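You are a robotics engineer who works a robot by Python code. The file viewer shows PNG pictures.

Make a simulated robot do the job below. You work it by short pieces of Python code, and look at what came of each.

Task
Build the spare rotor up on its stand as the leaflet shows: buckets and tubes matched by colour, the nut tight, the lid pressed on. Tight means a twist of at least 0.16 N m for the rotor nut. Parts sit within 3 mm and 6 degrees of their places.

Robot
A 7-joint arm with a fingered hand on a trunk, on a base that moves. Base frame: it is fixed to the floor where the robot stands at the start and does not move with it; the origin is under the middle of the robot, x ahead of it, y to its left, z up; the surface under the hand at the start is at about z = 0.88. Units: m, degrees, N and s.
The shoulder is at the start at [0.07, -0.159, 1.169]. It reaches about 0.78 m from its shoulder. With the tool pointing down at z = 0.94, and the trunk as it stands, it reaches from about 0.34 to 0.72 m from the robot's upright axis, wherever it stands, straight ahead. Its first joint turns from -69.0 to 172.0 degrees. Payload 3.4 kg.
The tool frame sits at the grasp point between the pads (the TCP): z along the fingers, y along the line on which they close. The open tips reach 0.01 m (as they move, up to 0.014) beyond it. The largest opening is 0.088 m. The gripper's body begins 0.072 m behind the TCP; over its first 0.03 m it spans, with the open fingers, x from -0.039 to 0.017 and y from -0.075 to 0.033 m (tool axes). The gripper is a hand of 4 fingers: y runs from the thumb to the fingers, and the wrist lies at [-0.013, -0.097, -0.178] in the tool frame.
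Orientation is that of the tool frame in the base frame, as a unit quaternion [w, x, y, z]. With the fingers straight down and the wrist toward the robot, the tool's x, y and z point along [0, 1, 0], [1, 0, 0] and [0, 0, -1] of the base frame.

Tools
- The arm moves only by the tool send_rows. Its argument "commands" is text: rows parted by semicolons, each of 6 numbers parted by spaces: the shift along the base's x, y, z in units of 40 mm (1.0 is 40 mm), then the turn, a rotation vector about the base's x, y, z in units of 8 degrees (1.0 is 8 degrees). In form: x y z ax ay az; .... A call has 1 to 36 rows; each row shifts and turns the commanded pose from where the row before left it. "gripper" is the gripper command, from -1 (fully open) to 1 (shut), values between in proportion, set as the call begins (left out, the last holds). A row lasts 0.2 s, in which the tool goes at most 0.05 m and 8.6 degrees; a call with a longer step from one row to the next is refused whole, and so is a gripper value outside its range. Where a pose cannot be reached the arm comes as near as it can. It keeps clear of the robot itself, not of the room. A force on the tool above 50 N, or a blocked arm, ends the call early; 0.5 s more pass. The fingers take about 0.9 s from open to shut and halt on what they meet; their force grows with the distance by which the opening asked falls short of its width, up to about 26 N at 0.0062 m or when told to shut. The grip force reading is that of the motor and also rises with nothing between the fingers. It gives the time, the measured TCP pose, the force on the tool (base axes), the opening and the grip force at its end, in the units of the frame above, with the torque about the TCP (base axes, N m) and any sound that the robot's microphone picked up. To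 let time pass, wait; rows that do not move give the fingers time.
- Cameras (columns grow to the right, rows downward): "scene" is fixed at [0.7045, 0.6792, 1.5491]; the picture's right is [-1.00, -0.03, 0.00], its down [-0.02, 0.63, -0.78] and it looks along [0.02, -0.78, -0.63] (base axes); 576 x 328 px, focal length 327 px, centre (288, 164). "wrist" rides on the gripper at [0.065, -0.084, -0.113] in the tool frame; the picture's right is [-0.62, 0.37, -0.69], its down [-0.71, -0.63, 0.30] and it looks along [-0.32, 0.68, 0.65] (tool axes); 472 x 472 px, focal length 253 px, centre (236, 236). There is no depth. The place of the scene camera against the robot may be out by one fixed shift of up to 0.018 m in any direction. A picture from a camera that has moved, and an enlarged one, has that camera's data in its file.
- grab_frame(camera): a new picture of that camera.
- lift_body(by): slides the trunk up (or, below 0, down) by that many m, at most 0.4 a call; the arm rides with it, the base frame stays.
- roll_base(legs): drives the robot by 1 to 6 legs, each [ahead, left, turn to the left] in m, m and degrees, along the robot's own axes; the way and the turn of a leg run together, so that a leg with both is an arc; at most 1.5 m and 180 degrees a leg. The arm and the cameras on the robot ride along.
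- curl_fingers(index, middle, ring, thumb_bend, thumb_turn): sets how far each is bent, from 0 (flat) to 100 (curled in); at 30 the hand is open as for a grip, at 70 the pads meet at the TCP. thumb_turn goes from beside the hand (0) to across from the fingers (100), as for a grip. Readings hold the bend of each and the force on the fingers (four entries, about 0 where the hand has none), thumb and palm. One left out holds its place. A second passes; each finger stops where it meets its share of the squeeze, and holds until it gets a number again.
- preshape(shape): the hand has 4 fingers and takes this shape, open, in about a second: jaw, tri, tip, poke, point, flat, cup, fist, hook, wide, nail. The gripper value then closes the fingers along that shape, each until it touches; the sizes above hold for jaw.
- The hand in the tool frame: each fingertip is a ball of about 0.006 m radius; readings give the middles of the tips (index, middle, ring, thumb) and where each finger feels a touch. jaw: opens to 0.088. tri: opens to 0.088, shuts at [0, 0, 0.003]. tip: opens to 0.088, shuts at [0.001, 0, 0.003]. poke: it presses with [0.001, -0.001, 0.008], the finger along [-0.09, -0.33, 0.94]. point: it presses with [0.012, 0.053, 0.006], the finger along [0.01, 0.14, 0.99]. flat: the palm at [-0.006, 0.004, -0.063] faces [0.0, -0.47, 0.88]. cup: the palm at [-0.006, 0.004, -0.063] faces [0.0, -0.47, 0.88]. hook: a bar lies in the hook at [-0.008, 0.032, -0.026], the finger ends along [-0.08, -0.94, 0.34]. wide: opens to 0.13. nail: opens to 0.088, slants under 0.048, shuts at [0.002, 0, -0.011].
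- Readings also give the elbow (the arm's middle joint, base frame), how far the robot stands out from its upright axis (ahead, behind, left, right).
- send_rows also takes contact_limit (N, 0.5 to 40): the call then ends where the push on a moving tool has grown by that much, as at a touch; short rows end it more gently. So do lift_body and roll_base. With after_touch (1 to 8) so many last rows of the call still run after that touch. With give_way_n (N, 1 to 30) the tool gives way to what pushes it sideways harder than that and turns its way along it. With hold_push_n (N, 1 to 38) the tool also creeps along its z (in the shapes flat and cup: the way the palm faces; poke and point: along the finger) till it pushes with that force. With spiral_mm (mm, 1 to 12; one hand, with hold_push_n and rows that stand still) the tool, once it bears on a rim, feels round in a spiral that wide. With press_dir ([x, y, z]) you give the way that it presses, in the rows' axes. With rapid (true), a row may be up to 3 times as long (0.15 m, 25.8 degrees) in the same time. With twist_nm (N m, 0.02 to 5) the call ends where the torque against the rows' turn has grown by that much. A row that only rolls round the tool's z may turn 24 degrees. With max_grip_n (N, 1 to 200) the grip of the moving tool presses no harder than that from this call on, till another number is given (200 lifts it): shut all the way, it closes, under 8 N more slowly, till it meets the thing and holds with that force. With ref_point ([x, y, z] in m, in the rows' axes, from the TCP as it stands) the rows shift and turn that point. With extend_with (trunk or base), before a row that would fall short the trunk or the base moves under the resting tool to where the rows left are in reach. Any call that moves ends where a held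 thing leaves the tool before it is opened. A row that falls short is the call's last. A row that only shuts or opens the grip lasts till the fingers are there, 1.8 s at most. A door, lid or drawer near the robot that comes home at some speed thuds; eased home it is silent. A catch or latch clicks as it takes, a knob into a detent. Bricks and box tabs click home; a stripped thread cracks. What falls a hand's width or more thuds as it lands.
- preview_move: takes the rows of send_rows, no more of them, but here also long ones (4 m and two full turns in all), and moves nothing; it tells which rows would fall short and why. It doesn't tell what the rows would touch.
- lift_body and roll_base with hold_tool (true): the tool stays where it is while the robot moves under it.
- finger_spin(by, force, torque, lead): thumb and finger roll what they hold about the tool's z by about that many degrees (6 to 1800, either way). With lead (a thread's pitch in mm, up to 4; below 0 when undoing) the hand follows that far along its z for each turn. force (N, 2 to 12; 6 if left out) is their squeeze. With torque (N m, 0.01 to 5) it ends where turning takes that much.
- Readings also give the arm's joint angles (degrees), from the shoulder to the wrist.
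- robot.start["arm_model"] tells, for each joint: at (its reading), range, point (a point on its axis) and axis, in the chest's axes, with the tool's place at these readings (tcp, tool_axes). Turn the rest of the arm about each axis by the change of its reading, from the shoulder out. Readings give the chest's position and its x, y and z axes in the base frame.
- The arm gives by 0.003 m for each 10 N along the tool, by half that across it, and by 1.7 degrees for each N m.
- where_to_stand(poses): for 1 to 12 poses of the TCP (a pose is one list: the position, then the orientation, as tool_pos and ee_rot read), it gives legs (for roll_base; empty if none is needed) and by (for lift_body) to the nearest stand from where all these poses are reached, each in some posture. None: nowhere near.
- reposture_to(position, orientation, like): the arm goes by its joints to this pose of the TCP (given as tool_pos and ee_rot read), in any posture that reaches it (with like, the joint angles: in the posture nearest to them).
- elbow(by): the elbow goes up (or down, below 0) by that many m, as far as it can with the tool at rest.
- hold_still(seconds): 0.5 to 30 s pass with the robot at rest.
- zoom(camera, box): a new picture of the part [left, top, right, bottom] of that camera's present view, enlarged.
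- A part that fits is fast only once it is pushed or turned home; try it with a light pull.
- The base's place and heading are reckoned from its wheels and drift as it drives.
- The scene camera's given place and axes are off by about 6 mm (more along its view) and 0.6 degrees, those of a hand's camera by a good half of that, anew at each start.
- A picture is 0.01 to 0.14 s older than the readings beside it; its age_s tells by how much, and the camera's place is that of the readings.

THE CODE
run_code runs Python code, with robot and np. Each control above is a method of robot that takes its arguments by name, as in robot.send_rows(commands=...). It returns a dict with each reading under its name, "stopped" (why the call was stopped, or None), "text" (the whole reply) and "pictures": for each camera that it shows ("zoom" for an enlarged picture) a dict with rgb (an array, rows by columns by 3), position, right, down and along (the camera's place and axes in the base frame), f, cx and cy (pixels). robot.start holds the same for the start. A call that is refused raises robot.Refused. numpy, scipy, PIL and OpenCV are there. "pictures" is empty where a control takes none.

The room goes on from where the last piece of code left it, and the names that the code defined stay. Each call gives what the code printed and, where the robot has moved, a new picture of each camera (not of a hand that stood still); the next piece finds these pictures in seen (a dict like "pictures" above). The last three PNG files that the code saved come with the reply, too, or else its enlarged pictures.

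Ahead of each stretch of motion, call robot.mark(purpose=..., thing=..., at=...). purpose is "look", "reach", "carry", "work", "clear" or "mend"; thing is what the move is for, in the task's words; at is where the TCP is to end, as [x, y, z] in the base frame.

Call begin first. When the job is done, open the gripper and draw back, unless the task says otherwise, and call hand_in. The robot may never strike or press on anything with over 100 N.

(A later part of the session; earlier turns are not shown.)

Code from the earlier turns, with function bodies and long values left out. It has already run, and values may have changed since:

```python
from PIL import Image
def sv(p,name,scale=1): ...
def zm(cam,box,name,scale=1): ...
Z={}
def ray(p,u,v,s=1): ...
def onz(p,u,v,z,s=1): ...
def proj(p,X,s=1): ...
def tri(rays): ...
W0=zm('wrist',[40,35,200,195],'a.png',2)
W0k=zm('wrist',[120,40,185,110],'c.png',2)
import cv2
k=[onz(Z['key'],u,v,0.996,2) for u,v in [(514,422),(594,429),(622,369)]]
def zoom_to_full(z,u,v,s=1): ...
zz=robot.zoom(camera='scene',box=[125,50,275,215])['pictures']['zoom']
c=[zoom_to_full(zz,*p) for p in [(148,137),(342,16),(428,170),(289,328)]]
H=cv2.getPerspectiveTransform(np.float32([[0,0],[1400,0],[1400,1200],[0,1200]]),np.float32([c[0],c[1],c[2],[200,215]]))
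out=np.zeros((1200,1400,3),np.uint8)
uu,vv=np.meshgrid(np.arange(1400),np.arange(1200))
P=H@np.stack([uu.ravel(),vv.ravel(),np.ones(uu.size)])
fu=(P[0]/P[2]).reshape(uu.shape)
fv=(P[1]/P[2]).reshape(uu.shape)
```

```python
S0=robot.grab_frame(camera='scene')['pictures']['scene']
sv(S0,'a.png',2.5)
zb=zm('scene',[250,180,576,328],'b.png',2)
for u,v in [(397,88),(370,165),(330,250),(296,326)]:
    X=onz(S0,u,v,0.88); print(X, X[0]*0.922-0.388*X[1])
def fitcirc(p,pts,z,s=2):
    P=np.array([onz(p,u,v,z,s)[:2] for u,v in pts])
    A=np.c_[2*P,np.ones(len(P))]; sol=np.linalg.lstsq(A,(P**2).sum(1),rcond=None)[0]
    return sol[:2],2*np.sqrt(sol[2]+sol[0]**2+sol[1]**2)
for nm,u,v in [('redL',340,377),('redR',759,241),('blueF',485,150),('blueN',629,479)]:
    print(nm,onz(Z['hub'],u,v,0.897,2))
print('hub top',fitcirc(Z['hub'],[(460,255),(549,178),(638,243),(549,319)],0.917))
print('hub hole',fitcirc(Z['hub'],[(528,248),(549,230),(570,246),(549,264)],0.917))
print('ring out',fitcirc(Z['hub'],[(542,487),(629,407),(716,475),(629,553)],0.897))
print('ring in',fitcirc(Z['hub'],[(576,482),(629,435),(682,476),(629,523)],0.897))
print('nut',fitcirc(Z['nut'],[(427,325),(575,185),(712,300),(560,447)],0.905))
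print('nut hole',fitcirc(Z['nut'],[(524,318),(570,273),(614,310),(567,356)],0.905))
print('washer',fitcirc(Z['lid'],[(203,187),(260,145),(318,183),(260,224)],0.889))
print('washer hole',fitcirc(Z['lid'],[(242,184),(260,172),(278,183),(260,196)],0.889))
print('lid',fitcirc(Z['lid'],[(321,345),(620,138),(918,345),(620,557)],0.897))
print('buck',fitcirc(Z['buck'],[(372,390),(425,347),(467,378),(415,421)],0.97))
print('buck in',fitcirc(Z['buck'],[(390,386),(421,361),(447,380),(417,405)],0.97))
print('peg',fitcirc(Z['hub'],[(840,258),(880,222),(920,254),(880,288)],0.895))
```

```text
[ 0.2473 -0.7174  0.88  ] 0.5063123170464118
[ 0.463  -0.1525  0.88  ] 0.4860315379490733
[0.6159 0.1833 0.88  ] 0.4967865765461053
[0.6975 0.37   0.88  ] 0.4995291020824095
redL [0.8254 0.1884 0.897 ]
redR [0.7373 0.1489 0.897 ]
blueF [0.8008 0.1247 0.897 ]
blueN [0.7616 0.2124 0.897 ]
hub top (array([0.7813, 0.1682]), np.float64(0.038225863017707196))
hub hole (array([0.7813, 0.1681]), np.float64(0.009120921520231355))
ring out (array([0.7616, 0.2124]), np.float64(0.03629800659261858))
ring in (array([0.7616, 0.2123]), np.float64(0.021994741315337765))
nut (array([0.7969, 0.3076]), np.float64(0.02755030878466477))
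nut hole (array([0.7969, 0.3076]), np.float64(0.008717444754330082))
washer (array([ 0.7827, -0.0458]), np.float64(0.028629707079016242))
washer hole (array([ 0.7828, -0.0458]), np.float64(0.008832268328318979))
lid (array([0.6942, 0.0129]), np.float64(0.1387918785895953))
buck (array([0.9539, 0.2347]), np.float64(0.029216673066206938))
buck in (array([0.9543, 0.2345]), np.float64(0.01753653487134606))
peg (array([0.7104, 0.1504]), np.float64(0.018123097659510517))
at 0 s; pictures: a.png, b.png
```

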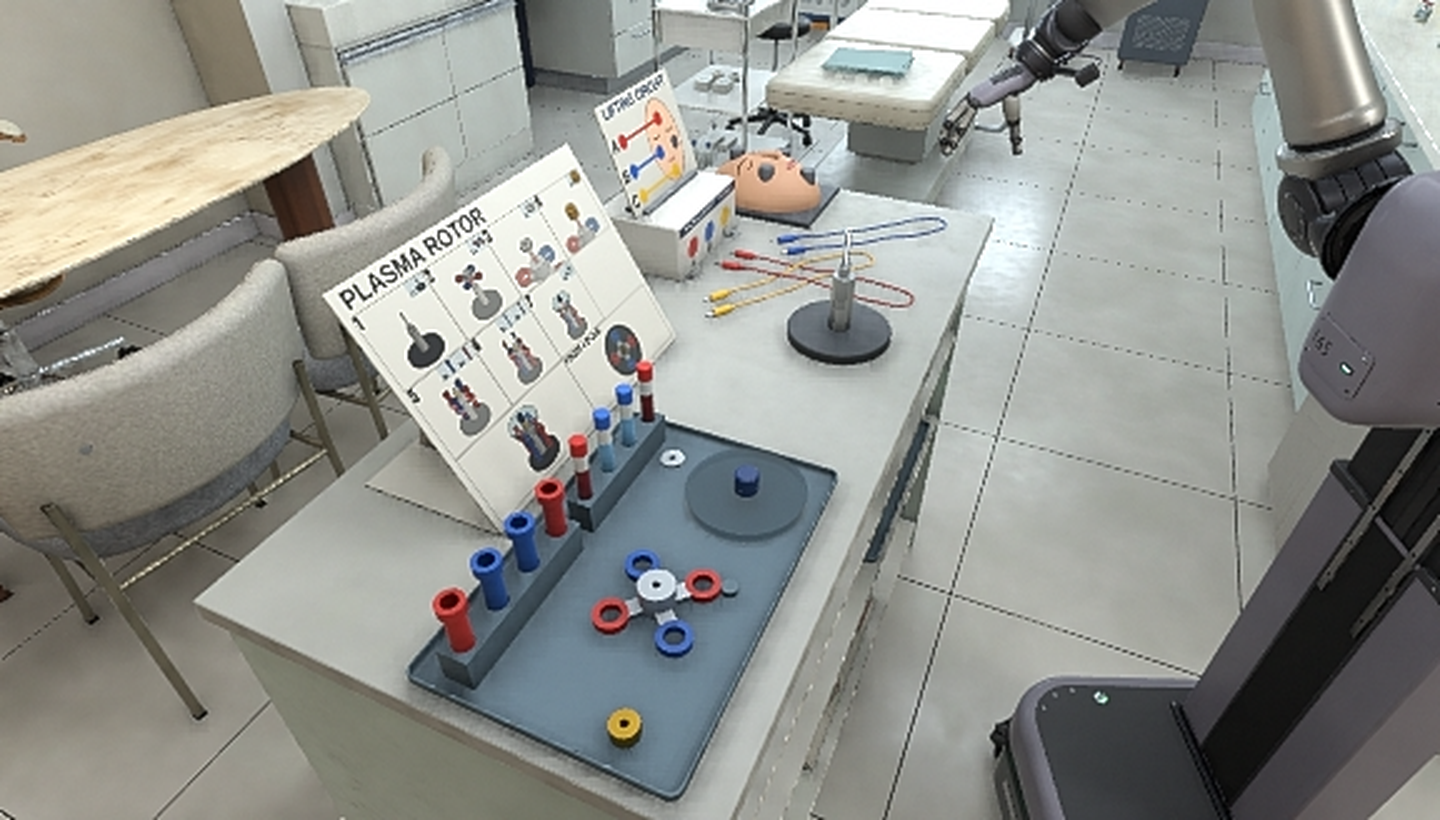

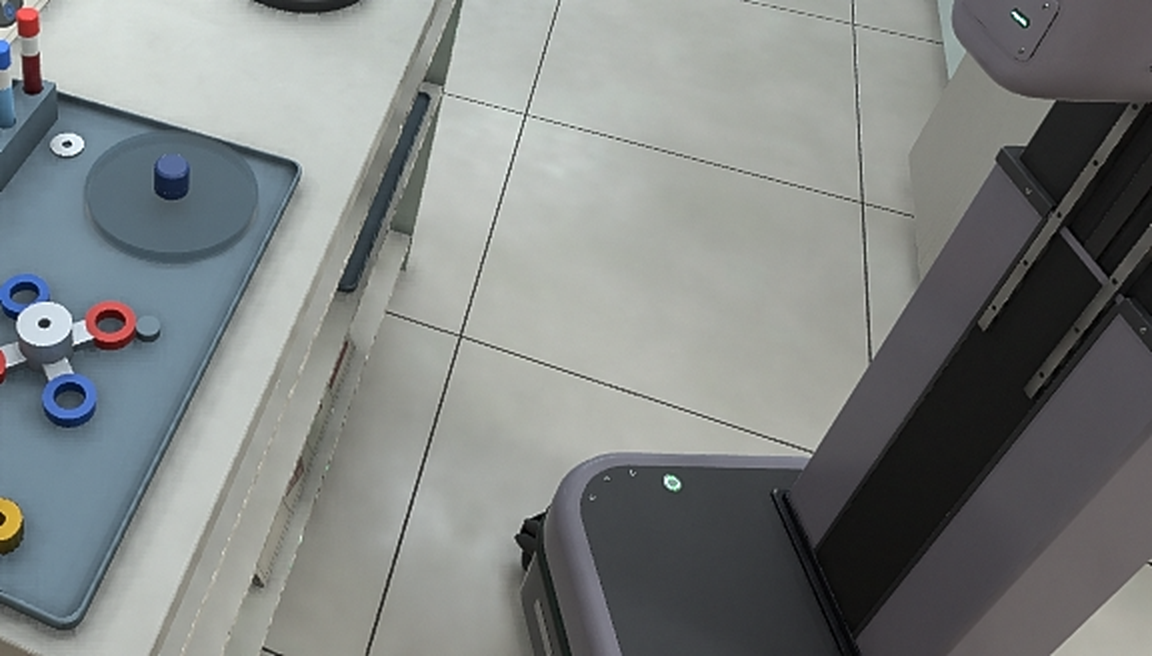

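```python
from scipy.spatial.transform import Rotation as Rot
o,d=ray(zb,700,455,2); t=(-0.222-o[1])/d[1]; print('base side top',o+t*d); zt=(o+t*d)[2]
print('front',onz(zb,545,540,zt,2),onz(zb,580,650,zt,2), onz(zb,517,540,zt-0.05,2))
AM=robot.start['arm_model']
q0=np.array(AM['at']); PT=np.array(AM['point']); AX=np.array(AM['axis']); AX/=np.linalg.norm(AX,axis=1)[:,None]
T0=np.eye(4); T0[:3,:3]=Rot.from_matrix(np.array(AM['tool_axes']).T).as_matrix(); T0[:3,3]=AM['tcp']
RNG=np.array(AM['range'])
def fk(q,allp=False):
    T=np.eye(4); pts=[]
    for i in range(7):
        pts.append((T@np.r_[PT[i],1])[:3])
        R=Rot.from_rotvec(AX[i]*np.radians(q[i]-q0[i])).as_matrix()
        M=np.eye(4); M[:3,:3]=R; M[:3,3]=PT[i]-R@PT[i]
        T=T@M
    return (T@T0,pts) if allp else T@T0
Rdown=np.array([[0,1,0],[1,0,0],[0,0,-1.]]).T
def Ryaw(yaw): return Rot.from_euler('z',yaw,degrees=True).as_matrix()@Rdown
def quat(R):
    x,y,z,w=Rot.from_matrix(R).as_quat(); return [w,x,y,z]
def q2R(q): return Rot.from_quat([q[1],q[2],q[3],q[0]]).as_matrix()
def pose(p,yaw): return list(map(float,p))+list(map(float,quat(Ryaw(yaw))))
poses=[pose([0.781,0.168,0.90],-20),pose([0.56,-0.329,1.12],25),pose([0.56,-0.329,1.0],25),pose([0.783,-0.046,0.89],-23),pose([0.797,0.308,0.895],0),
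 pose([0.954,0.234,0.96],-23),pose([0.954,0.234,1.06],-23),pose([0.817,-0.107,0.98],-23),pose([0.56,-0.329,1.15],-23),pose([0.694,0.012,0.91],-23)]
r=robot.where_to_stand(poses=poses); print(r['text'])
```

```text
base side top [-0.0201 -0.222   0.1941]
front [ 0.2152 -0.095   0.1941] [0.2081 0.0401 0.1941] [ 0.2333 -0.1225  0.1441]
legs: [[0.225, 0.0, 0.0], [0.0, 0.0, 90.0]]
by: 0.0
at 0 s; pictures: scene, wrist
```

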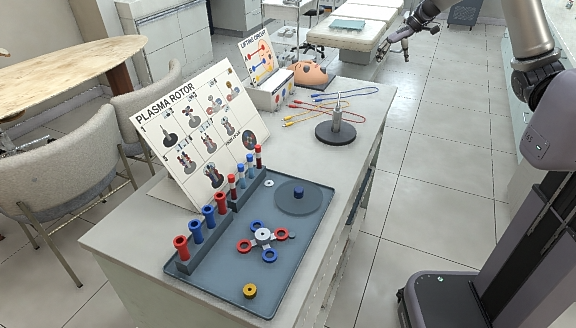

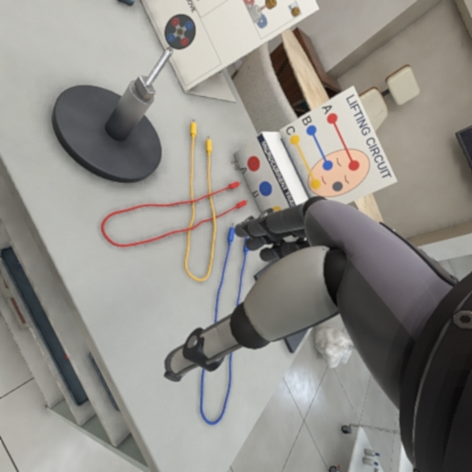

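```python
from scipy.optimize import least_squares
def chestT(bx,by,hd,z=1.1673):
    T=np.eye(4); T[:3,:3]=Rot.from_euler('z',hd,degrees=True).as_matrix(); T[:3,3]=[bx,by,z]; return T
MID=RNG.mean(1); HALF=(RNG[:,1]-RNG[:,0])/2
def ik(p,R,C,qi,w=0.003):
    Ci=np.linalg.inv(C); pc=(Ci@np.r_[p,1])[:3]; Rc=Ci[:3,:3]@R
    def f(q):
        T=fk(q)
        return np.r_[(T[:3,3]-pc),0.2*Rot.from_matrix(T[:3,:3]@Rc.T).as_rotvec(), w*((q-MID)/HALF)**3]
    s=least_squares(f,np.clip(qi,RNG[:,0]+1,RNG[:,1]-1),bounds=(RNG[:,0],RNG[:,1]),max_nfev=60,x_scale=50)
    return s.x,np.linalg.norm(s.fun[:6]),np.min(np.minimum(s.x-RNG[:,0],RNG[:,1]-s.x))
U=np.array([0.388,0.922]);N=np.array([0.922,-0.388])
tests=[('hub',[0.781,0.168,0.90],-23),('st',[0.56,-0.329,1.12],-23),('st',[0.56,-0.329,1.0],-23),('wash',[0.783,-0.046,0.89],-23),('nut',[0.797,0.308,0.895],-23),
 ('b1',[0.954,0.234,0.96],-23),('b1up',[0.954,0.234,1.08],-23),('t4',[0.817,-0.107,0.98],-23),('stup',[0.56,-0.329,1.16],-23)]
import time
for ub,nb,hd in [(0.35,0.2,-23),(0.42,0.2,-23),(0.3,0.2,0),(0.25,0.15,10)]:
    b=ub*U+nb*N; C=chestT(b[0],b[1],hd); print(ub,nb,hd,b)
    for nm,p,y in tests:
        q,e,m=ik(np.array(p),Ryaw(y),C,q0); print('  ',nm,np.round(q),round(e,4),round(m))
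```

```text
0.35 0.2 -23 [0.3202 0.2451]
   hub [101.   7.  63. 105.  56.  71. -70.] 0.0 30
   st [140.  -1. -66.  97.  78. -65. -91.] 0.0 22
   st [ 134.    8.  -54.  103.   90.  -52. -108.] 0.0 31
   wash [ 130.  -23.   -6.  106.  150.  -15. -128.] 0.0003 0
   nut [ 85. -16.  77.  82.  50.  85. -76.] 0.0001 7
   b1 [  86.  -23.   90.   37.   53.   69. -113.] 0.0064 0
   b1up [ 102.  -23.   89.   36. -111.  -75.   62.] 0.0098 0
   t4 [136.  12.  13.  95. -76. -15.  66.] 0.0001 34
   stup [142.  -2. -69.  93.  75. -70. -85.] 0.0 21
0.42 0.2 -23 [0.3474 0.3096]
   hub [108.  18.  55. 116.  53.  65. -67.] 0.0 28
   st [135.  12. -70.  80.  78. -71. -89.] 0.0 35
   st [ 128.   18.  -59.   87.   86.  -59. -103.] 0.0 41
   wash [ 128.  -14.  -12.  107.  140.  -20. -128.] 0.0002 9
   nut [ 95.  -4.  69.  99.  55.  80. -67.] 0.0 19
   b1 [  95.   -7.   76.   60.   65.   67. -104.] 0.0 16
   b1up [112.  -9.  73.  56. -94. -69.  68.] 0.0001 14
   t4 [137.  15.   3.  94. -45.  -8.  31.] 0.0002 33
   stup [137.  11. -73.  76.  75. -75. -84.] 0.0 33
0.3 0.2 0 [0.3008 0.199 ]
   hub [114.  19.  47. 113.  61.  67. -54.] 0.0 31
   st [ 136.    9.  -94.  109.   85.  -76. -100.] 0.0 32
   st [ 128.   18.  -80.  114.  101.  -69. -116.] 0.0 30
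   wash [ 128.  -18.  -23.  119.  153.  -24. -121.] 0.0002 5
   nut [ 98.  -1.  64.  88.  65.  79. -61.] 0.0 22
   b1 [ 97.   1.  68.  54.  72.  69. -97.] 0.0 24
   b1up [ 110.    0.   70.   50.   82.   76. -106.] 0.0 23
   t4 [143.   0. -23. 110. 107.  -9. -95.] 0.0001 23
   stup [139.   8. -97. 104.  81. -79. -95.] 0.0 31
0.25 0.15 10 [0.2353 0.1723]
   hub [115.  22.  41. 103.  67.  62. -59.] 0.0 41
   st [135.  12. -97. 108.  87. -74. -95.] 0.0 35
   st [ 126.   21.  -83.  114.  104.  -68. -111.] 0.0 30
   wash [ 122.  -13.  -31.  110.  141.  -20. -104.] 0.0001 10
   nut [ 98.   4.  60.  75.  68.  74. -68.] 0.0 27
   b1 [  90.   -7.   69.   15.   78.   64. -118.] 0.002 13
   b1up [106. -14.  -4.  12. -20. -66.  51.] 0.0062 9
   t4 [141.  11. -24. 101.  30.  -3. -19.] 0.0 29
   stup [ 137.   10. -101.  104.   82.  -77.  -90.] 0.0 33
at 0 s; pictures: none, as the robot has not moved
```

```python
tests=[('hub',[0.781,0.168,0.90],-55),('sthub',[0.56,-0.329,1.10],-7),('st-107',[0.56,-0.329,1.0],-107),('st-107up',[0.56,-0.329,1.14],-107),('st-17',[0.56,-0.329,1.0],-17),('st-17up',[0.56,-0.329,1.14],-17),('wash',[0.783,-0.046,0.89],-23),('wash67',[0.783,-0.046,0.89],-113),('nut',[0.797,0.308,0.895],-23),
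 ('b1',[0.954,0.234,0.96],-23),('b1up',[0.954,0.234,1.08],-23),('t4',[0.817,-0.107,0.98],-23)]
qA=np.array([110,40,55,100,55,65,-70.]); qB=q0
def ik2(p,R,C,sgn):
    Ci=np.linalg.inv(C); pc=(Ci@np.r_[p,1])[:3]; Rc=Ci[:3,:3]@R
    lo=RNG[:,0].copy(); hi=RNG[:,1].copy()
    if sgn>0: lo[5]=0
    else: hi[5]=0
    mid=(lo+hi)/2; half=(hi-lo)/2
    def f(q):
        T=fk(q)
        return np.r_[(T[:3,3]-pc),0.2*Rot.from_matrix(T[:3,:3]@Rc.T).as_rotvec(), 0.003*((q-mid)/half)**3]
    s=least_squares(f,qA if sgn>0 else qB,bounds=(lo,hi),max_nfev=50,x_scale=50)
    return s.x,np.linalg.norm(s.fun[:6]),np.min(np.minimum(s.x-lo,hi-s.x))
for ub,nb,hd in [(0.36,0.2,-23),(0.32,0.19,0),(0.25,0.17,20)]:
    b=ub*U+nb*N; C=chestT(b[0],b[1],hd); print(ub,nb,hd,b)
    for nm,p,y in tests:
        s=''
        for sg in (1,-1):
            q,e,m=ik2(np.array(p),Ryaw(y),C,sg); s+=f'{np.round(q).astype(int)} {e:.3f} m{m:.0f}'.ljust(55)
        print('  ',nm.ljust(9),s)
print(onz(S0,270.4,135.5,0.885),onz(S0,200.6,214.9,0.885))
r=robot.preview_move(commands='3 5 0 0 0 0'); print(r['text'])
```

```text
0.36 0.2 -23 [0.3241 0.2543]
   hub       [ 97   0  68  95  65  90 -49] 0.000 m23                [ 100   -1   65   95 -112  -87  132] 0.000 m22         
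   sthub     [  56   99  140  105   90   66 -172] 0.062 m0          [ 132    5  -70   89   83  -80 -105] 0.000 m28         
   st-107    [119  80  59 103  59  97 -76] 0.000 m18                [143   7 -31 103 -42 -26  93] 0.000 m26                
   st-107up  [149  71  45  95  70 106 -87] 0.000 m9                 [150  -6 -44  95  -6 -42  55] 0.000 m17                
   st-17     [  42  103  131  105   90   45 -172] 0.027 m0          [ 130    9  -58   98   91  -61 -111] 0.000 m32         
   st-17up   [  67   93  139   98   89   78 -172] 0.034 m0          [133   0 -76  90  84 -79 -93] 0.000 m23                
   wash      [108  38  48 106  51  47 -90] 0.000 m38                [ 129  -23   -8  106  146  -17 -125] 0.000 m0          
   wash67    [101  11  52  73  92  91 -32] 0.000 m24                [110   2  34  73 -71 -79 145] 0.000 m25                
   nut       [ 80 -13  81  84  44  89 -79] 0.000 m10                [  88  -14   74   84 -127  -83  107] 0.000 m9          
   b1        [  87  -23   87   36   57   69 -114] 0.001 m0          [  89  -23   84   36 -120  -68   67] 0.001 m0          
   b1up      [ 102  -23   90   35   69   76 -120] 0.004 m0          [ 102  -23   89   35 -110  -76   60] 0.004 m0          
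   t4        [ 113   43   56   95   72   49 -118] 0.000 m49         [137 -10  -8  95  66 -11 -56] 0.000 m11                
0.32 0.19 0 [0.2993 0.2213]
   hub       [106  18  55 104  74  86 -38] 0.000 m29                [121   4  38 104 -91 -67 145] 0.000 m27                
   sthub     [  88  127  111  112   90   72 -172] 0.064 m0          [ 131   20  -94   98   87  -88 -112] 0.000 m27         
   st-107    [155  20 -53 113 122  24 -75] 0.000 m15                [117   0 -74 113  67 -29   3] 0.000 m23                
   st-107up  [ 168    8  -57  105  145   42 -107] 0.000 m2          [ 111   -3 -102  105   65  -59    2] 0.000 m20         
   st-17     [  72  132   97  113   90   43 -172] 0.029 m0          [ 119   23  -83  106  104  -80 -116] 0.000 m35         
   st-17up   [  94  122  116  105   90   83 -172] 0.034 m0          [ 132   15  -99   99   87  -87 -101] 0.000 m28         
   wash      [104  72  55 118  43  60 -93] 0.000 m26                [ 126  -15  -26  118  148  -26 -119] 0.000 m8          
   wash67    [110  35  39  88  96  87 -23] 0.000 m28                [122   3   0  88 -44 -58 142] 0.000 m26                
   nut       [ 92   6  71  92  57  85 -64] 0.000 m29                [ 101    2   61   92 -115  -77  120] 0.000 m25         
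   b1        [ 95   6  74  57  66  71 -98] 0.000 m29                [110  -3  41  57 -83 -54  85] 0.000 m20                
   b1up      [ 107    5   77   54   75   79 -107] 0.000 m28         [119  -1  49  54 -77 -65  73] 0.000 m22                
   t4        [ 110   77   65  108   60   64 -117] 0.000 m36         [138  -5 -32 108 100 -19 -85] 0.000 m18                
0.25 0.17 20 [0.2537 0.1645]
   hub       [110  31  47 102  78  84 -36] 0.000 m31                [125  11  22 102 -82 -61 145] 0.000 m27                
   sthub     [ 132   32 -110  104  -89   92   65] 0.000 m23         [ 134   31 -110  104   89  -91 -115] 0.000 m24         
   st-107    [159  22 -73 119 126  20 -75] 0.000 m11                [109  13 -85 119  79 -37  -3] 0.000 m25                
   st-107up  [ 169    7  -78  111  150   40 -109] 0.000 m1          [ 117    9 -107  111   59  -54    4] 0.000 m32         
   st-17     [116  37 -94 113 -71  88  63] 0.000 m27                [ 118   36  -95  113  108  -86 -117] 0.000 m29         
   st-17up   [170   4 -77 127  57   0 -83] 0.126 m0                 [ 135   26 -114  105   88  -89 -103] 0.000 m26         
   wash      [ 99  91  62 120  41  66 -93] 0.000 m24                [ 120   -9  -41  120  144  -30 -104] 0.000 m14         
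   wash67    [117  51  31  89  96  89 -20] 0.000 m26                [120   2 -24  89 -17 -51 129] 0.000 m25                
   nut       [ 98  19  62  88  63  81 -61] 0.000 m34                [113   6  39  88 -97 -62 125] 0.000 m29                
   b1        [ 98  21  65  54  71  69 -96] 0.000 m44                [112   7  22  54 -69 -50  83] 0.000 m30                
   b1up      [ 108   20   69   51   77   79 -106] 0.000 m36         [124   6  22  51 -57 -59  70] 0.000 m29                
   t4        [ 105   97   75  111   56   71 -117] 0.000 m33         [132  -1 -50 111 105 -26 -80] 0.000 m22                
[ 0.7973 -0.3061  0.885 ] [0.9589 0.0828 0.885 ]
every row is in reach
fingertips at the last pose, as now bent (base frame): [[0.535, -0.282, 1.094], [0.536, -0.296, 1.093], [0.536, -0.31, 1.096], [0.436, -0.287, 1.095]]
at 0 s; pictures: scene, wrist
```

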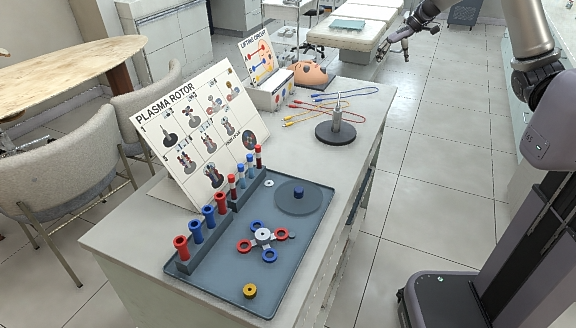

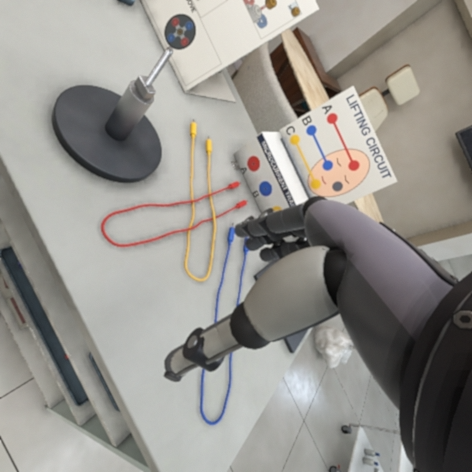

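```python
def rows_between(wps):
    out=[]
    for (p0,R0),(p1,R1) in zip(wps[:-1],wps[1:]):
        out.append(np.r_[(np.array(p1)-np.array(p0))/0.04,np.degrees(Rot.from_matrix(R1@R0.T).as_rotvec())/8])
    return out
def fmt(rows): return '; '.join(' '.join(f'{v:.4f}' for v in r) for r in rows)
ST=np.array([0.56,-0.329])
def prev(ub,nb,hd,seq):
    b=ub*U+nb*N; Rb=Rot.from_euler('z',hd,degrees=True).as_matrix()
    w=[(np.array(robot.start['tool_pos']),q2R(robot.start['ee_rot']))]
    for p,y in seq: w.append((Rb.T@(np.array(p)-np.r_[b,0]),Ryaw(y-hd)))
    r=robot.preview_move(commands=fmt(rows_between(w)))
    return r['text'].split('fingertips')[0]
def cyc(pk,y1,y2,zp,zs,off=(0,0)):
    s=ST+np.array(off)
    return [([*pk,1.08],y1),([*pk,zp],y1),([*pk,1.08],y1),([*s,1.13],y2),([*s,zs],y2),([*s,1.13],y2)]
seqA=cyc((0.781,0.168),-55,-7,0.905,1.0)+cyc((0.783,-0.046),-23,-50,0.89,1.02)
seqB=cyc((0.954,0.234),-23,-17,0.96,1.0,(0.014,0.046))+cyc((0.935,0.186),-23,-107,0.96,1.0,(0.046,-0.014))
seqC=cyc((0.797,0.308),-10,-40,0.9,1.04)+cyc((0.817,-0.107),-23,-17,0.98,1.02,(-0.014,-0.046))
for c in [(0.36,0.2,-23),(0.32,0.19,0),(0.25,0.17,20),(0.40,0.19,0)]:
    print(c)
    for s in (seqA,seqB,seqC): print('   ',prev(*c,s))
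```

```text
(0.36, 0.2, -23)
    would fall short: row 1, 2, 3, 4, 7 (row 1: the arm would meet the robot's body; short by 0.421 m and 22.0 degrees; another posture of the arm reaches the last pose; with extend_with the robot looks for a place from which the rows are in reach)

    would fall short: row 1, 2, 3, 4, 7 (row 1: the arm would meet the robot's body; short by 0.5 m and 0.0 degrees; another posture of the arm reaches the last pose; with extend_with the robot looks for a place from which the rows are in reach)

    would fall short: row 1, 2, 3, 4 (row 1: the arm would meet the robot's body; short by 0.529 m and 10.0 degrees; another posture of the arm reaches the last pose; with extend_with the robot looks for a place from which the rows are in reach)

(0.32, 0.19, 0)
    would fall short: row 1, 2, 3, 4, 7 (row 1: the arm would meet the robot's body; short by 0.268 m and 33.0 degrees; another posture of the arm reaches the last pose; with extend_with the robot looks for a place from which the rows are in reach)

    would fall short: row 1, 10, 11, 12 (row 1: the arm would meet the robot's body; short by 0.275 m and 11.0 degrees; another posture of the arm reaches the last pose; with extend_with the robot looks for a place from which the rows are in reach)

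    would fall short: row 1, 2, 3, 4, 5 (row 1: the arm would meet the robot's body; short by 0.38 m and 7.0 degrees; another posture of the arm reaches the last pose; with extend_with the robot looks for a place from which the rows are in reach)

(0.25, 0.17, 20)
    would fall short: row 1, 4, 11 (row 1: the arm would meet the robot's body; short by 0.178 m and 39.0 degrees; another posture of the arm reaches the last pose; with extend_with the robot looks for a place from which the rows are in reach)

    would fall short: row 1, 4, 5, 6, 7 (row 1: the arm would meet the robot's body; short by 0.172 m and 16.0 degrees; another posture of the arm reaches the last pose; with extend_with the robot looks for a place from which the rows are in reach)

    would fall short: row 1 (row 1: the arm would meet the robot's body; short by 0.203 m and 13.0 degrees; another posture of the arm reaches the last pose; with extend_with the robot looks for a place from which the rows are in reach)

(0.4, 0.19, 0)
    would fall short: row 1, 2, 3, 4 (row 1: the arm would meet the robot's body; short by 0.219 m and 33.0 degrees; another posture of the arm reaches the last pose; with extend_with the robot looks for a place from which the rows are in reach)

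    would fall short: row 1, 7 (row 1: the arm would meet the robot's body; short by 0.207 m and 9.0 degrees; another posture of the arm reaches the last pose; with extend_with the robot looks for a place from which the rows are in reach)

    would fall short: row 1, 2, 3, 4 (row 1: the arm would meet the robot's body; short by 0.313 m and 6.0 degrees; another posture of the arm reaches the last pose; with extend_with the robot looks for a place from which the rows are in reach)
at 0 s; pictures: scene, wrist
```

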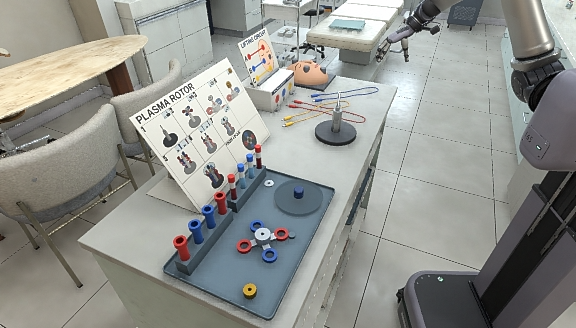

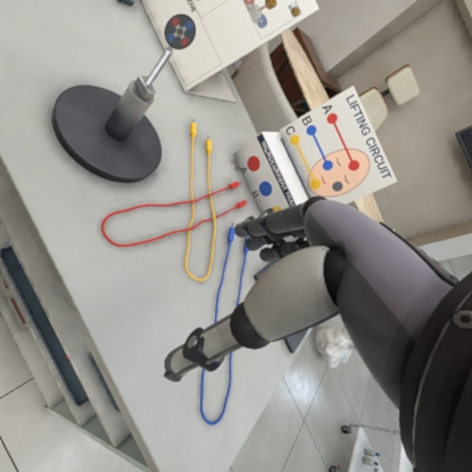

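```python
import re
t0=time.time()
def short(t):
    return 'ok' if 'every row' in t else re.search(r'row ([\d, ]+)\(row \d+: ([^;]*); short by ([\d.]+)',t).groups() if re.search(r'row ([\d, ]+)\(row \d+: ([^;]*); short by ([\d.]+)',t) else t
for c in [(0.25,0.15,40),(0.35,0.15,40),(0.15,0.2,67),(0.25,0.2,67),(0.35,0.2,67),(0.25,0.15,90)]:
    print(c)
    for s in (seqA,seqB,seqC): print('   ',short(prev(*c,s)))
    print(time.time()-t0)
```

```text
(0.25, 0.15, 40)
    ('1, 2, 3 ', "the arm would meet the robot's body", '0.054')
    ok
    ('1, 2, 4 ', "the arm would meet the robot's body", '0.093')
3.1183929443359375
(0.35, 0.15, 40)
    ('2, 4, 5, 7, 8, 9, 10 ', "the arm would meet the robot's body", '0.109')
    ('4, 5, 6 ', 'joint 1, 3 at its end (1 is at the shoulder)', '0.014')
    ('1, 4, 5, 6, 7, 8, 9, 10, 11, 12 ', "the arm would meet the robot's body", '0.042')
6.341674566268921
(0.15, 0.2, 67)
    ('2, 4, 5, 6, 7 ', "the arm would meet the robot's body", '0.011')
    ('4, 5, 6, 7 ', 'joint 1, 3 at its end (1 is at the shoulder)', '0.058')
    ('4, 5, 6, 7, 10, 11, 12 ', 'joint 4 at its end (1 is at the shoulder)', '0.438')
8.643988132476807
(0.25, 0.2, 67)
    ('4, 5, 6, 7 ', 'joint 4 at its end (1 is at the shoulder)', '0.441')
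    ('4, 5, 6, 7 ', 'joint 1, 3 at its end (1 is at the shoulder)', '0.15')
    ('2, 4, 5, 6, 7 ', "the arm would meet the robot's body", '0.146')
10.839067459106445
(0.35, 0.2, 67)
    ('2, 3, 4, 5, 6, 7 ', 'joint 4 at its end (1 is at the shoulder)', '0.149')
    ('4, 5, 6, 7, 8, 9, 10 ', 'joint 3, 6 at its end (1 is at the shoulder)', '0.211')
    ('2, 3, 4, 5, 6, 7, 10, 11, 12 ', 'joint 4 at its end (1 is at the shoulder)', '0.175')
14.058464527130127
(0.25, 0.15, 90)
    ('4, 5, 6, 7 ', 'joint 2 at its end (1 is at the shoulder)', '0.048')
    ok
    ('10, 11, 12 ', 'joint 2 at its end (1 is at the shoulder)', '0.101')
16.94145441055298
at 0 s; pictures: scene, wrist
```

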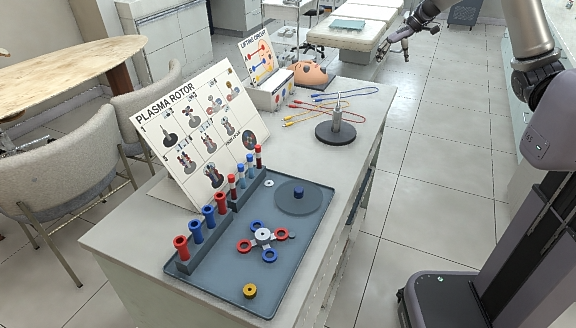

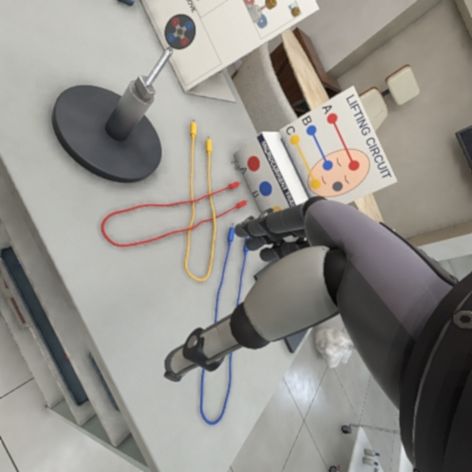

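```python
def swivel(q):
    T,p=fk(q,True); S=p[1]; E=p[3]; W=p[5]
    a=(W-S)/np.linalg.norm(W-S); up=np.array([0,0,1.])-a*a[2]; up/=np.linalg.norm(up); rt=np.cross(a,up)
    e=E-S; return np.degrees(np.arctan2(e@rt,e@up))   # 0 elbow up, 90 elbow to the right
def ik3(p,R,C,sw,qi):
    Ci=np.linalg.inv(C); pc=(Ci@np.r_[p,1])[:3]; Rc=Ci[:3,:3]@R
    def f(q):
        T=fk(q)
        return np.r_[(T[:3,3]-pc),0.2*Rot.from_matrix(T[:3,:3]@Rc.T).as_rotvec(),0.002*(swivel(q)-sw)]
    s=least_squares(f,qi,method='lm',max_nfev=200)
    return s.x,np.linalg.norm(s.fun)
tests=[('hub+20',[0.781,0.168,0.90],15),('hub-60',[0.781,0.168,0.90],-80),('st-35',[0.56,-0.329,1.0],-35),('st-35up',[0.56,-0.329,1.13],-35),('st-110',[0.56,-0.329,1.0],-110),('st-110up',[0.56,-0.329,1.13],-110),('wash',[0.783,-0.046,0.89],-23),('nut',[0.797,0.308,0.895],-10),
 ('b1',[0.954,0.234,0.96],-23),('b1up',[0.954,0.234,1.08],-23),('t4',[0.817,-0.107,0.98],-23)]
for ub,nb,hd,z in [(0.30,0.19,0,1.1673),(0.25,0.17,15,1.2)]:
    b=ub*U+nb*N; C=chestT(b[0],b[1],hd,z); print(ub,nb,hd,b)
    for nm,p,y in tests:
        s=''
        for sw in (35,60,85):
            q,e=ik3(np.array(p),Ryaw(y),C,sw,qA); s+=f'{np.round(q).astype(int)} {e:.3f}'.ljust(46)
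        print('  ',nm.ljust(9),s)
```

```text
0.3 0.19 0 [0.2916 0.2029]
   hub+20    [126  18  29 116  43  31 -68] 0.000           [111  35  49 116  48  46 -92] 0.000           [  85   45   78  116   45   61 -110] 0.000    
   hub-60    [115  -2  39  87 107  78 -28] 0.000           [102   9  58  87  88  95 -26] 0.000           [ 85  16  80  87  68 111 -29] 0.000           
   st-35     [  24  142  111  117  118   11 -165] 0.000    [  51  135  105  117   91   32 -151] 0.000    [  82  132   95  117   79   52 -154] 0.000    
   st-35up   [ 204   23  -60  110  152   31 -191] 0.000    [  44  145  125  110  118   45 -168] 0.000    [  67  133  123  110   99   64 -160] 0.000    
   st-110    [187  44 -44 115  88  62 -57] 0.000           [ 32 121 129 115  74  82 -61] 0.000           [ 76 112 102 115  60 101 -69] 0.000           
   st-110up  [193  31 -39 108 105  71 -78] 0.000           [209  47 -34 108  89  91 -75] 0.000           [ 51 116 142 108  74 110 -78] 0.000           
   wash      [133  38  10 117  46  38 -60] 0.000           [122  59  32 117  46  53 -80] 0.000           [ 77  71  85 117  41  68 -98] 0.000           
   nut       [116  -9  43  91  77  52 -62] 0.000           [102   2  60  91  63  68 -69] 0.000           [ 85   9  78  91  47  83 -79] 0.000           
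   b1        [108  -8  40  50 101  55 -99] 0.000           [ 99  -1  62  50  79  65 -99] 0.000           [  89    2   84   50   57   74 -103] 0.000    
   b1up      [ 118   -7   44   45  110   65 -110] 0.000    [ 110   -2   66   45   87   74 -109] 0.000    [ 101    0   89   45   64   83 -111] 0.000    
   t4        [149  40   3 108  77  30 -96] 0.000           [ 142   60   23  108   69   49 -105] 0.000    [ 102   74   75  108   59   66 -115] 0.000    
0.25 0.17 15 [0.2537 0.1645]
   hub+20    [122  28  22 113  38  33 -62] 0.000           [108  46  44 113  42  46 -87] 0.000           [  79   56   80  113   40   60 -106] 0.000    
   hub-60    [110   8  33  82 106  77 -26] 0.000           [ 98  20  55  82  87  93 -25] 0.000           [ 81  26  80  82  67 108 -28] 0.000           
   st-35     [  34  146   92  120   80    9 -129] 0.000    [  61  146   89  120   78   30 -141] 0.000    [  87  147   86  120   72   50 -150] 0.000    
   st-35up   [  30  162  104  116  145   24 -185] 0.000    [  52  156  109  116  111   41 -162] 0.000    [  75  149  111  116   93   61 -156] 0.000    
   st-110    [199  44 -65 118  82  61 -50] 0.000           [229  52 -75 118  70  82 -55] 0.000           [ 86 126  88 118  56 101 -64] 0.000           
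   st-110up  [202  28 -56 114 101  69 -71] 0.000           [223  40 -55 114  87  89 -69] 0.000           [144  41 -41 188  40 119  64] 0.277           
   wash      [134  49   1 115  40  41 -54] 0.000           [126  70  21 115  41  54 -75] 0.000           [ 43  80 115 115  36  67 -94] 0.000           
   nut       [110   0  36  86  76  51 -60] 0.000           [ 98  12  55  86  61  67 -68] 0.000           [ 81  19  78  86  45  80 -78] 0.000           
   b1        [102   3  35  44 101  54 -98] 0.000           [ 95  10  59  44  78  63 -98] 0.000           [  86   13   84   44   56   71 -102] 0.000    
   b1up      [ 114    4   37   44  108   63 -107] 0.000    [ 107   10   61   44   85   72 -106] 0.000    [  98   13   86   44   62   81 -109] 0.000    
   t4        [155  48 -12 109  66  31 -85] 0.000           [159  68  -1 109  62  49 -98] 0.000           [ 100   88   72  109   53   65 -111] 0.000
at 0 s; pictures: none, as the robot has not moved
```

```python
for ub,nb,hd,z in [(0.45,0.2,-10,1.1673),(0.52,0.2,-15,1.1673),(0.45,0.17,-5,1.1673)]:
    b=ub*U+nb*N; C=chestT(b[0],b[1],hd,z); print(ub,nb,hd,b)
    for nm,p,y in tests+[('st-17',[0.574,-0.283,1.0],-17),('st-17b',[0.546,-0.375,1.13],-17),('lid',[0.694,0.012,0.91],-50)]:
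        s=''
        for sw in (45,70,95):
            q,e=ik3(np.array(p),Ryaw(y),C,sw,qA); s+=f'{np.round(q).astype(int)} {e:.3f}'.ljust(46)
        print('  ',nm.ljust(9),s)
```

```text
0.45 0.2 -10 [0.359  0.3373]
   hub+20    [129  38  24 127  34  28 -84] 0.000           [ 109   57   50  127   46   42 -114] 0.000    [  64   63  100  127   47   58 -133] 0.000    
   hub-60    [117  15  42 110  88  79 -24] 0.000           [ 99  28  63 110  73  99 -27] 0.000           [ 76  33  89 110  55 117 -36] 0.000           
   st-35     [  24  123  116   85  146   28 -208] 0.000    [  56  117  107   85  112   41 -189] 0.000    [  96  114   89   85   90   57 -185] 0.000    
   st-35up   [  19  134  128   78  153   45 -208] 0.000    [  39  124  132   78  124   55 -193] 0.000    [  65  113  128   78  101   70 -186] 0.000    
   st-110    [185  58 -39  91  84  61 -81] 0.000           [ 35 109 131  91  68  78 -85] 0.000           [103 103  82  91  50  92 -94] 0.000           
   st-110up  [  7 133 147  84  99  70 -97] 0.000           [ 22 118 153  84  80  86 -97] 0.000           [  44  103  150   84   60  101 -103] 0.000    
   wash      [139  55   5 114  44  30 -85] 0.000           [ 122   75   34  114   48   45 -108] 0.000    [  25   76  143  114   45   60 -126] 0.000    
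   nut       [118   8  46 118  56  57 -55] 0.000           [ 99  20  63 118  48  74 -70] 0.000           [ 76  27  84 118  37  88 -85] 0.000           
   b1        [116  10  47  82  81  52 -89] 0.000           [101  18  69  82  65  67 -94] 0.000           [  83   21   94   82   48   81 -103] 0.000    
   b1up      [ 127   11   51   79   96   60 -103] 0.000    [ 112   19   74   79   77   75 -104] 0.000    [  95   20   99   79   58   90 -110] 0.000    
   t4        [ 151   52    2  101   88   26 -128] 0.000    [ 141   71   27  101   75   45 -133] 0.000    [  64   79  117  101   63   63 -141] 0.000    
   st-17     [  25  125  116   90  159   33 -232] 0.000    [  57  119  106   90  124   44 -210] 0.000    [  96  116   89   90  100   60 -202] 0.000    
   st-17b    [   6  120  135   45  168   67 -239] 0.000    [  20  113  146   45  141   71 -230] 0.000    [  35  104  154   45  117   79 -224] 0.000    
   lid       [148  50   2 139  45  60 -49] 0.000           [139  74  18 139  42  76 -67] 0.000           [ 15  79 148 139  34  90 -85] 0.000           
0.52 0.2 -15 [0.3862 0.4018]
   hub+20    [133  44  18 126  34  20 -95] 0.000           [ 113   63   45  126   53   36 -129] 0.000    [  56   69  109  126   54   54 -147] 0.000    
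   hub-60    [120  21  39 116  81  76 -27] 0.000           [101  35  61 116  67  96 -32] 0.000           [ 75  41  90 116  50 114 -43] 0.000           
   st-35     [   5  113  135   62  156   39 -221] 0.000    [  37  104  125   62  124   47 -207] 0.000    [ 100  100   85   62   99   59 -201] 0.000    
   st-35up   [ 181   57  -37   53  159   55 -218] 0.000    [ 194   67  -26   53  131   62 -208] 0.000    [  27  102  164   53  106   71 -202] 0.000    
   st-110    [167  63 -23  72  89  58 -94] 0.000           [183  77 -18  72  70  72 -97] 0.000           [ 137   93   48   72   51   84 -104] 0.000    
   st-110up  [  -8  127  158   64  102   68 -109] 0.000    [ 178   66   -6   64   80   81 -109] 0.000    [ 172   79   21   64   59   93 -113] 0.000    
   wash      [ 139   57    5  107   52   22 -100] 0.000    [ 121   76   36  107   56   39 -123] 0.000    [  25   76  145  107   52   55 -139] 0.000    
   nut       [120  14  42 126  48  55 -56] 0.000           [101  29  60 126  44  70 -73] 0.000           [ 75  36  85 126  35  84 -90] 0.000           
   b1        [118  14  45  89  78  48 -90] 0.000           [102  24  68  89  64  64 -97] 0.000           [  83   27   94   89   49   78 -107] 0.000    
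   b1up      [ 130   16   49   86   95   55 -106] 0.000    [ 114   24   73   86   77   72 -107] 0.000    [  95   25   99   86   60   88 -113] 0.000    
   t4        [ 146   53    5   91  105   24 -152] 0.000    [ 133   70   34   91   85   42 -149] 0.000    [  70   76  112   91   70   59 -154] 0.000    
   st-17     [  10  116  131   69  165   44 -241] 0.000    [  43  107  120   69  133   51 -225] 0.000    [  99  103   86   69  107   63 -216] 0.000    
   st-17b    [ -47  107  247   11  107   82 -241] 0.024    [ 111   68  183   11   11   90 -245] 0.024    [ 111   68  183   11   11   90 -245] 0.024    
   lid       [155  54  -7 135  41  51 -59] 0.000           [161  77  -4 135  41  67 -79] 0.000           [-18  79 184 135  36  81 -98] 0.000           
0.45 0.17 -5 [0.3313 0.3489]
   hub+20    [132  44  19 123  37  25 -90] 0.000           [ 111   63   47  123   50   40 -119] 0.000    [  58   68  108  123   50   57 -138] 0.000    
   hub-60    [118  21  39 108  87  78 -27] 0.000           [100  34  62 108  71  98 -31] 0.000           [ 75  39  91 108  53 115 -40] 0.000           
   st-35     [  27  122  112   79  147   30 -209] 0.000    [  59  117  104   79  114   42 -192] 0.000    [  96  115   89   79   91   57 -187] 0.000    
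   st-35up   [  20  132  124   71  153   47 -208] 0.000    [  40  123  129   71  124   56 -195] 0.000    [  64  114  128   71  101   70 -189] 0.000    
   st-110    [  7 120 136  84  86  61 -84] 0.000           [ 39 108 126  84  68  77 -88] 0.000           [101 103  83  84  50  91 -96] 0.000           
   st-110up  [  8 131 143  77  99  70 -99] 0.000           [ 23 118 150  77  79  85 -99] 0.000           [  46  104  148   77   59   99 -105] 0.000    
   wash      [143  58   0 109  49  28 -90] 0.000           [ 129   79   27  109   51   43 -112] 0.000    [ 192  103  -23  109   47   59 -129] 0.000    
   nut       [118  15  42 117  55  55 -58] 0.000           [100  28  62 117  48  71 -73] 0.000           [ 75  34  87 117  37  85 -89] 0.000           
   b1        [115  15  44  78  83  51 -93] 0.000           [101  24  68  78  66  65 -98] 0.000           [  83   26   95   78   49   78 -106] 0.000    
   b1up      [ 127   15   47   76   97   59 -107] 0.000    [ 113   23   72   76   77   73 -107] 0.000    [  96   25   98   76   58   87 -113] 0.000    
   t4        [ 152   55   -2   95   94   26 -136] 0.000    [ 145   73   21   95   78   44 -138] 0.000    [  59   81  123   95   65   61 -145] 0.000    
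   st-17     [  28  124  112   84  160   35 -233] 0.000    [  59  119  104   84  125   45 -212] 0.000    [  96  117   89   84  101   60 -204] 0.000    
   st-17b    [   2  115  137   31  168   73 -240] 0.000    [  12  110  152   31  142   76 -233] 0.000    [  20  103  168   31  117   81 -229] 0.000    
   lid       [154  53  -5 135  46  57 -53] 0.000           [155  77   2 135  43  73 -71] 0.000           [-11  79 176 135  35  88 -88] 0.000
at 0 s; pictures: none, as the robot has not moved
```

```python
def jac(q):
    T=np.eye(4); ps=[];ax=[]
    for i in range(7):
        ps.append(T[:3,:3]@PT[i]+T[:3,3]); ax.append(T[:3,:3]@AX[i])
        R=Rot.from_rotvec(AX[i]*np.radians(q[i]-q0[i])).as_matrix()
        M=np.eye(4); M[:3,:3]=R; M[:3,3]=PT[i]-R@PT[i]; T=T@M
    T=T@T0
    J=np.array([np.r_[np.cross(a,T[:3,3]-p),a] for a,p in zip(ax,ps)]).T
    return T,J
def follow(q,C,seq,verbose=True):
    q=q.copy(); Ci=np.linalg.inv(C); log=[]
    for p,y in seq:
        T=fk(q); p0=T[:3,3].copy(); R0=T[:3,:3].copy()
        p1=(Ci@np.r_[p,1])[:3]; R1=Ci[:3,:3]@Ryaw(y); rv=Rot.from_matrix(R1@R0.T).as_rotvec()
        n=int(max(np.linalg.norm(p1-p0)/0.02,np.linalg.norm(rv)/0.07))+1; qs=[]
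        for k in range(1,n+1):
            pk=p0+(p1-p0)*k/n; Rk=Rot.from_rotvec(rv*k/n).as_matrix()@R0
            for it in range(2):
                T,J=jac(q); e=np.r_[pk-T[:3,3],Rot.from_matrix(Rk@T[:3,:3].T).as_rotvec()]
                q+=np.degrees(J.T@np.linalg.solve(J@J.T+1e-5*np.eye(6),e))
            qs.append(q.copy())
        qs=np.array(qs); log.append(qs)
        if verbose: print('   ',np.round(p,2),y,np.round(q).astype(int),'sw',round(swivel(q)),'minj2',round(qs[:,1].min()),'min|j6|',round(np.abs(qs[:,5]).min()))
    return q,np.vstack(log)
print(swivel(q0))
b=0.25*U+0.15*N
follow(q0,chestT(b[0],b[1],40),seqA[:6]);
b=0.42*U+0.19*N
C=chestT(b[0],b[1],-15,1.1673)
q,e=ik3(np.array([0.781,0.168,1.05]),Ryaw(-30),C,60,np.array([110,30,55,110,-120,-65,110.])); print(q,e)
follow(q,C,seqA+seqB+seqC);
```

```text
-16.989799316201275
    [0.78 0.17 1.08] -55 [116 -41 -77 112  51 -55  33] sw -76 minj2 -41 min|j6| 34
    [0.78 0.17 0.9 ] -55 [ 99 -38 -63 112  68 -35  37] sw -72 minj2 -41 min|j6| 35
    [0.78 0.17 1.08] -55 [116 -41 -77 112  51 -55  33] sw -76 minj2 -41 min|j6| 37
    [ 0.56 -0.33  1.13] -7 [ 199   21 -120   87   34  -58  -88] sw 7 minj2 -41 min|j6| 25
    [ 0.56 -0.33  1.  ] -7 [ 213   28 -124   94   36  -40 -101] sw 13 minj2 22 min|j6| 40
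    [ 0.56 -0.33  1.13] -7 [ 199   21 -120   87   34  -58  -88] sw 7 minj2 21 min|j6| 43
[ 127.1955   31.2839   63.4325  119.6701 -102.5311  -75.9916  102.8165] 7.059501568517272e-16
    [0.78 0.17 1.08] -55 [129  23  66 110 -90 -90 120] sw 56 minj2 23 min|j6| 78
    [0.78 0.17 0.9 ] -55 [ 111   15   52  111 -110  -79  137] sw 55 minj2 15 min|j6| 79
    [0.78 0.17 1.08] -55 [130  23  65 110 -90 -90 120] sw 56 minj2 16 min|j6| 80
    [ 0.56 -0.33  1.13] -7 [154  95  63  69 -88 -91 -32] sw 124 minj2 27 min|j6| 85
    [ 0.56 -0.33  1.  ] -7 [150 108  53  77 -89 -77 -36] sw 117 minj2 98 min|j6| 77
    [ 0.56 -0.33  1.13] -7 [154  95  63  69 -88 -91 -32] sw 124 minj2 95 min|j6| 79
    [ 0.78 -0.05  1.08] -23 [ 137   63   51  110 -100  -64   55] sw 76 minj2 63 min|j6| 64
    [ 0.78 -0.05  0.89] -23 [ 113   60   42  110 -130  -44   79] sw 64 minj2 60 min|j6| 44
    [ 0.78 -0.05  1.08] -23 [ 138   63   50  110 -100  -63   55] sw 75 minj2 61 min|j6| 46
    [ 0.56 -0.33  1.13] -50 [ 157  101   61   89 -116  -92   17] sw 126 minj2 66 min|j6| 65
    [ 0.56 -0.33  1.02] -50 [ 153  114   55   96 -122  -81   18] sw 122 minj2 104 min|j6| 81
    [ 0.56 -0.33  1.13] -50 [ 157  101   62   89 -116  -92   17] sw 126 minj2 101 min|j6| 83
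    [0.95 0.23 1.08] -23 [116   1  65  64 -91 -67  71] sw 56 minj2 1 min|j6| 67
    [0.95 0.23 0.96] -23 [ 106    0   57   67 -100  -57   83] sw 54 minj2 0 min|j6| 57
    [0.95 0.23 1.08] -23 [116   1  65  64 -90 -67  71] sw 56 minj2 0 min|j6| 59
    [ 0.57 -0.28  1.13] -17 [155 102  65  89 -97 -92 -10] sw 127 minj2 6 min|j6| 64
    [ 0.57 -0.28  1.  ] -17 [ 150  116   56   96 -103  -78  -14] sw 122 minj2 105 min|j6| 78
    [ 0.57 -0.28  1.13] -17 [155 102  65  89 -97 -92 -10] sw 127 minj2 102 min|j6| 80
    [0.94 0.19 1.08] -23 [120  11  62  75 -91 -64  73] sw 55 minj2 11 min|j6| 63
    [0.94 0.19 0.96] -23 [ 110    9   54   78 -102  -55   85] sw 53 minj2 9 min|j6| 55
    [0.94 0.19 1.08] -23 [120  11  62  75 -91 -64  73] sw 55 minj2 10 min|j6| 56
    [ 0.61 -0.34  1.13] -107 [ 156   71   30   75 -111  -96   82] sw 83 minj2 14 min|j6| 65
    [ 0.61 -0.34  1.  ] -107 [ 146   78   25   82 -116  -84   95] sw 76 minj2 73 min|j6| 84
    [ 0.61 -0.34  1.13] -107 [ 156   71   30   75 -111  -96   82] sw 83 minj2 71 min|j6| 86
    [0.8  0.31 1.08] -10 [132  10  68 107 -92 -65  93] sw 49 minj2 10 min|j6| 65
    [0.8  0.31 0.9 ] -10 [ 114    0   52  107 -119  -57  117] sw 47 minj2 0 min|j6| 57
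    [0.8  0.31 1.08] -10 [133  10  67 107 -91 -64  93] sw 48 minj2 1 min|j6| 57
    [ 0.56 -0.33  1.13] -40 [ 164  102   58   86 -112  -92    5] sw 129 minj2 13 min|j6| 64
    [ 0.56 -0.33  1.04] -40 [ 160  114   54   92 -118  -84    5] sw 128 minj2 105 min|j6| 84
    [ 0.56 -0.33  1.13] -40 [ 164  102   58   86 -112  -92    5] sw 129 minj2 102 min|j6| 86
    [ 0.82 -0.11  1.08] -23 [138  57  43  94 -91 -54  42] sw 69 minj2 57 min|j6| 54
    [ 0.82 -0.11  0.98] -23 [ 128   57   38   97 -103  -42   53] sw 63 minj2 57 min|j6| 42
    [ 0.82 -0.11  1.08] -23 [138  57  42  94 -90 -54  42] sw 69 minj2 57 min|j6| 45
    [ 0.55 -0.38  1.13] -17 [164  91  51  58 -90 -87 -31] sw 121 minj2 61 min|j6| 55
    [ 0.55 -0.38  1.02] -17 [162 105  48  66 -95 -78 -33] sw 121 minj2 94 min|j6| 78
    [ 0.55 -0.38  1.13] -17 [164  91  50  58 -90 -87 -31] sw 121 minj2 91 min|j6| 80
at 0 s; pictures: none, as the robot has not moved
```

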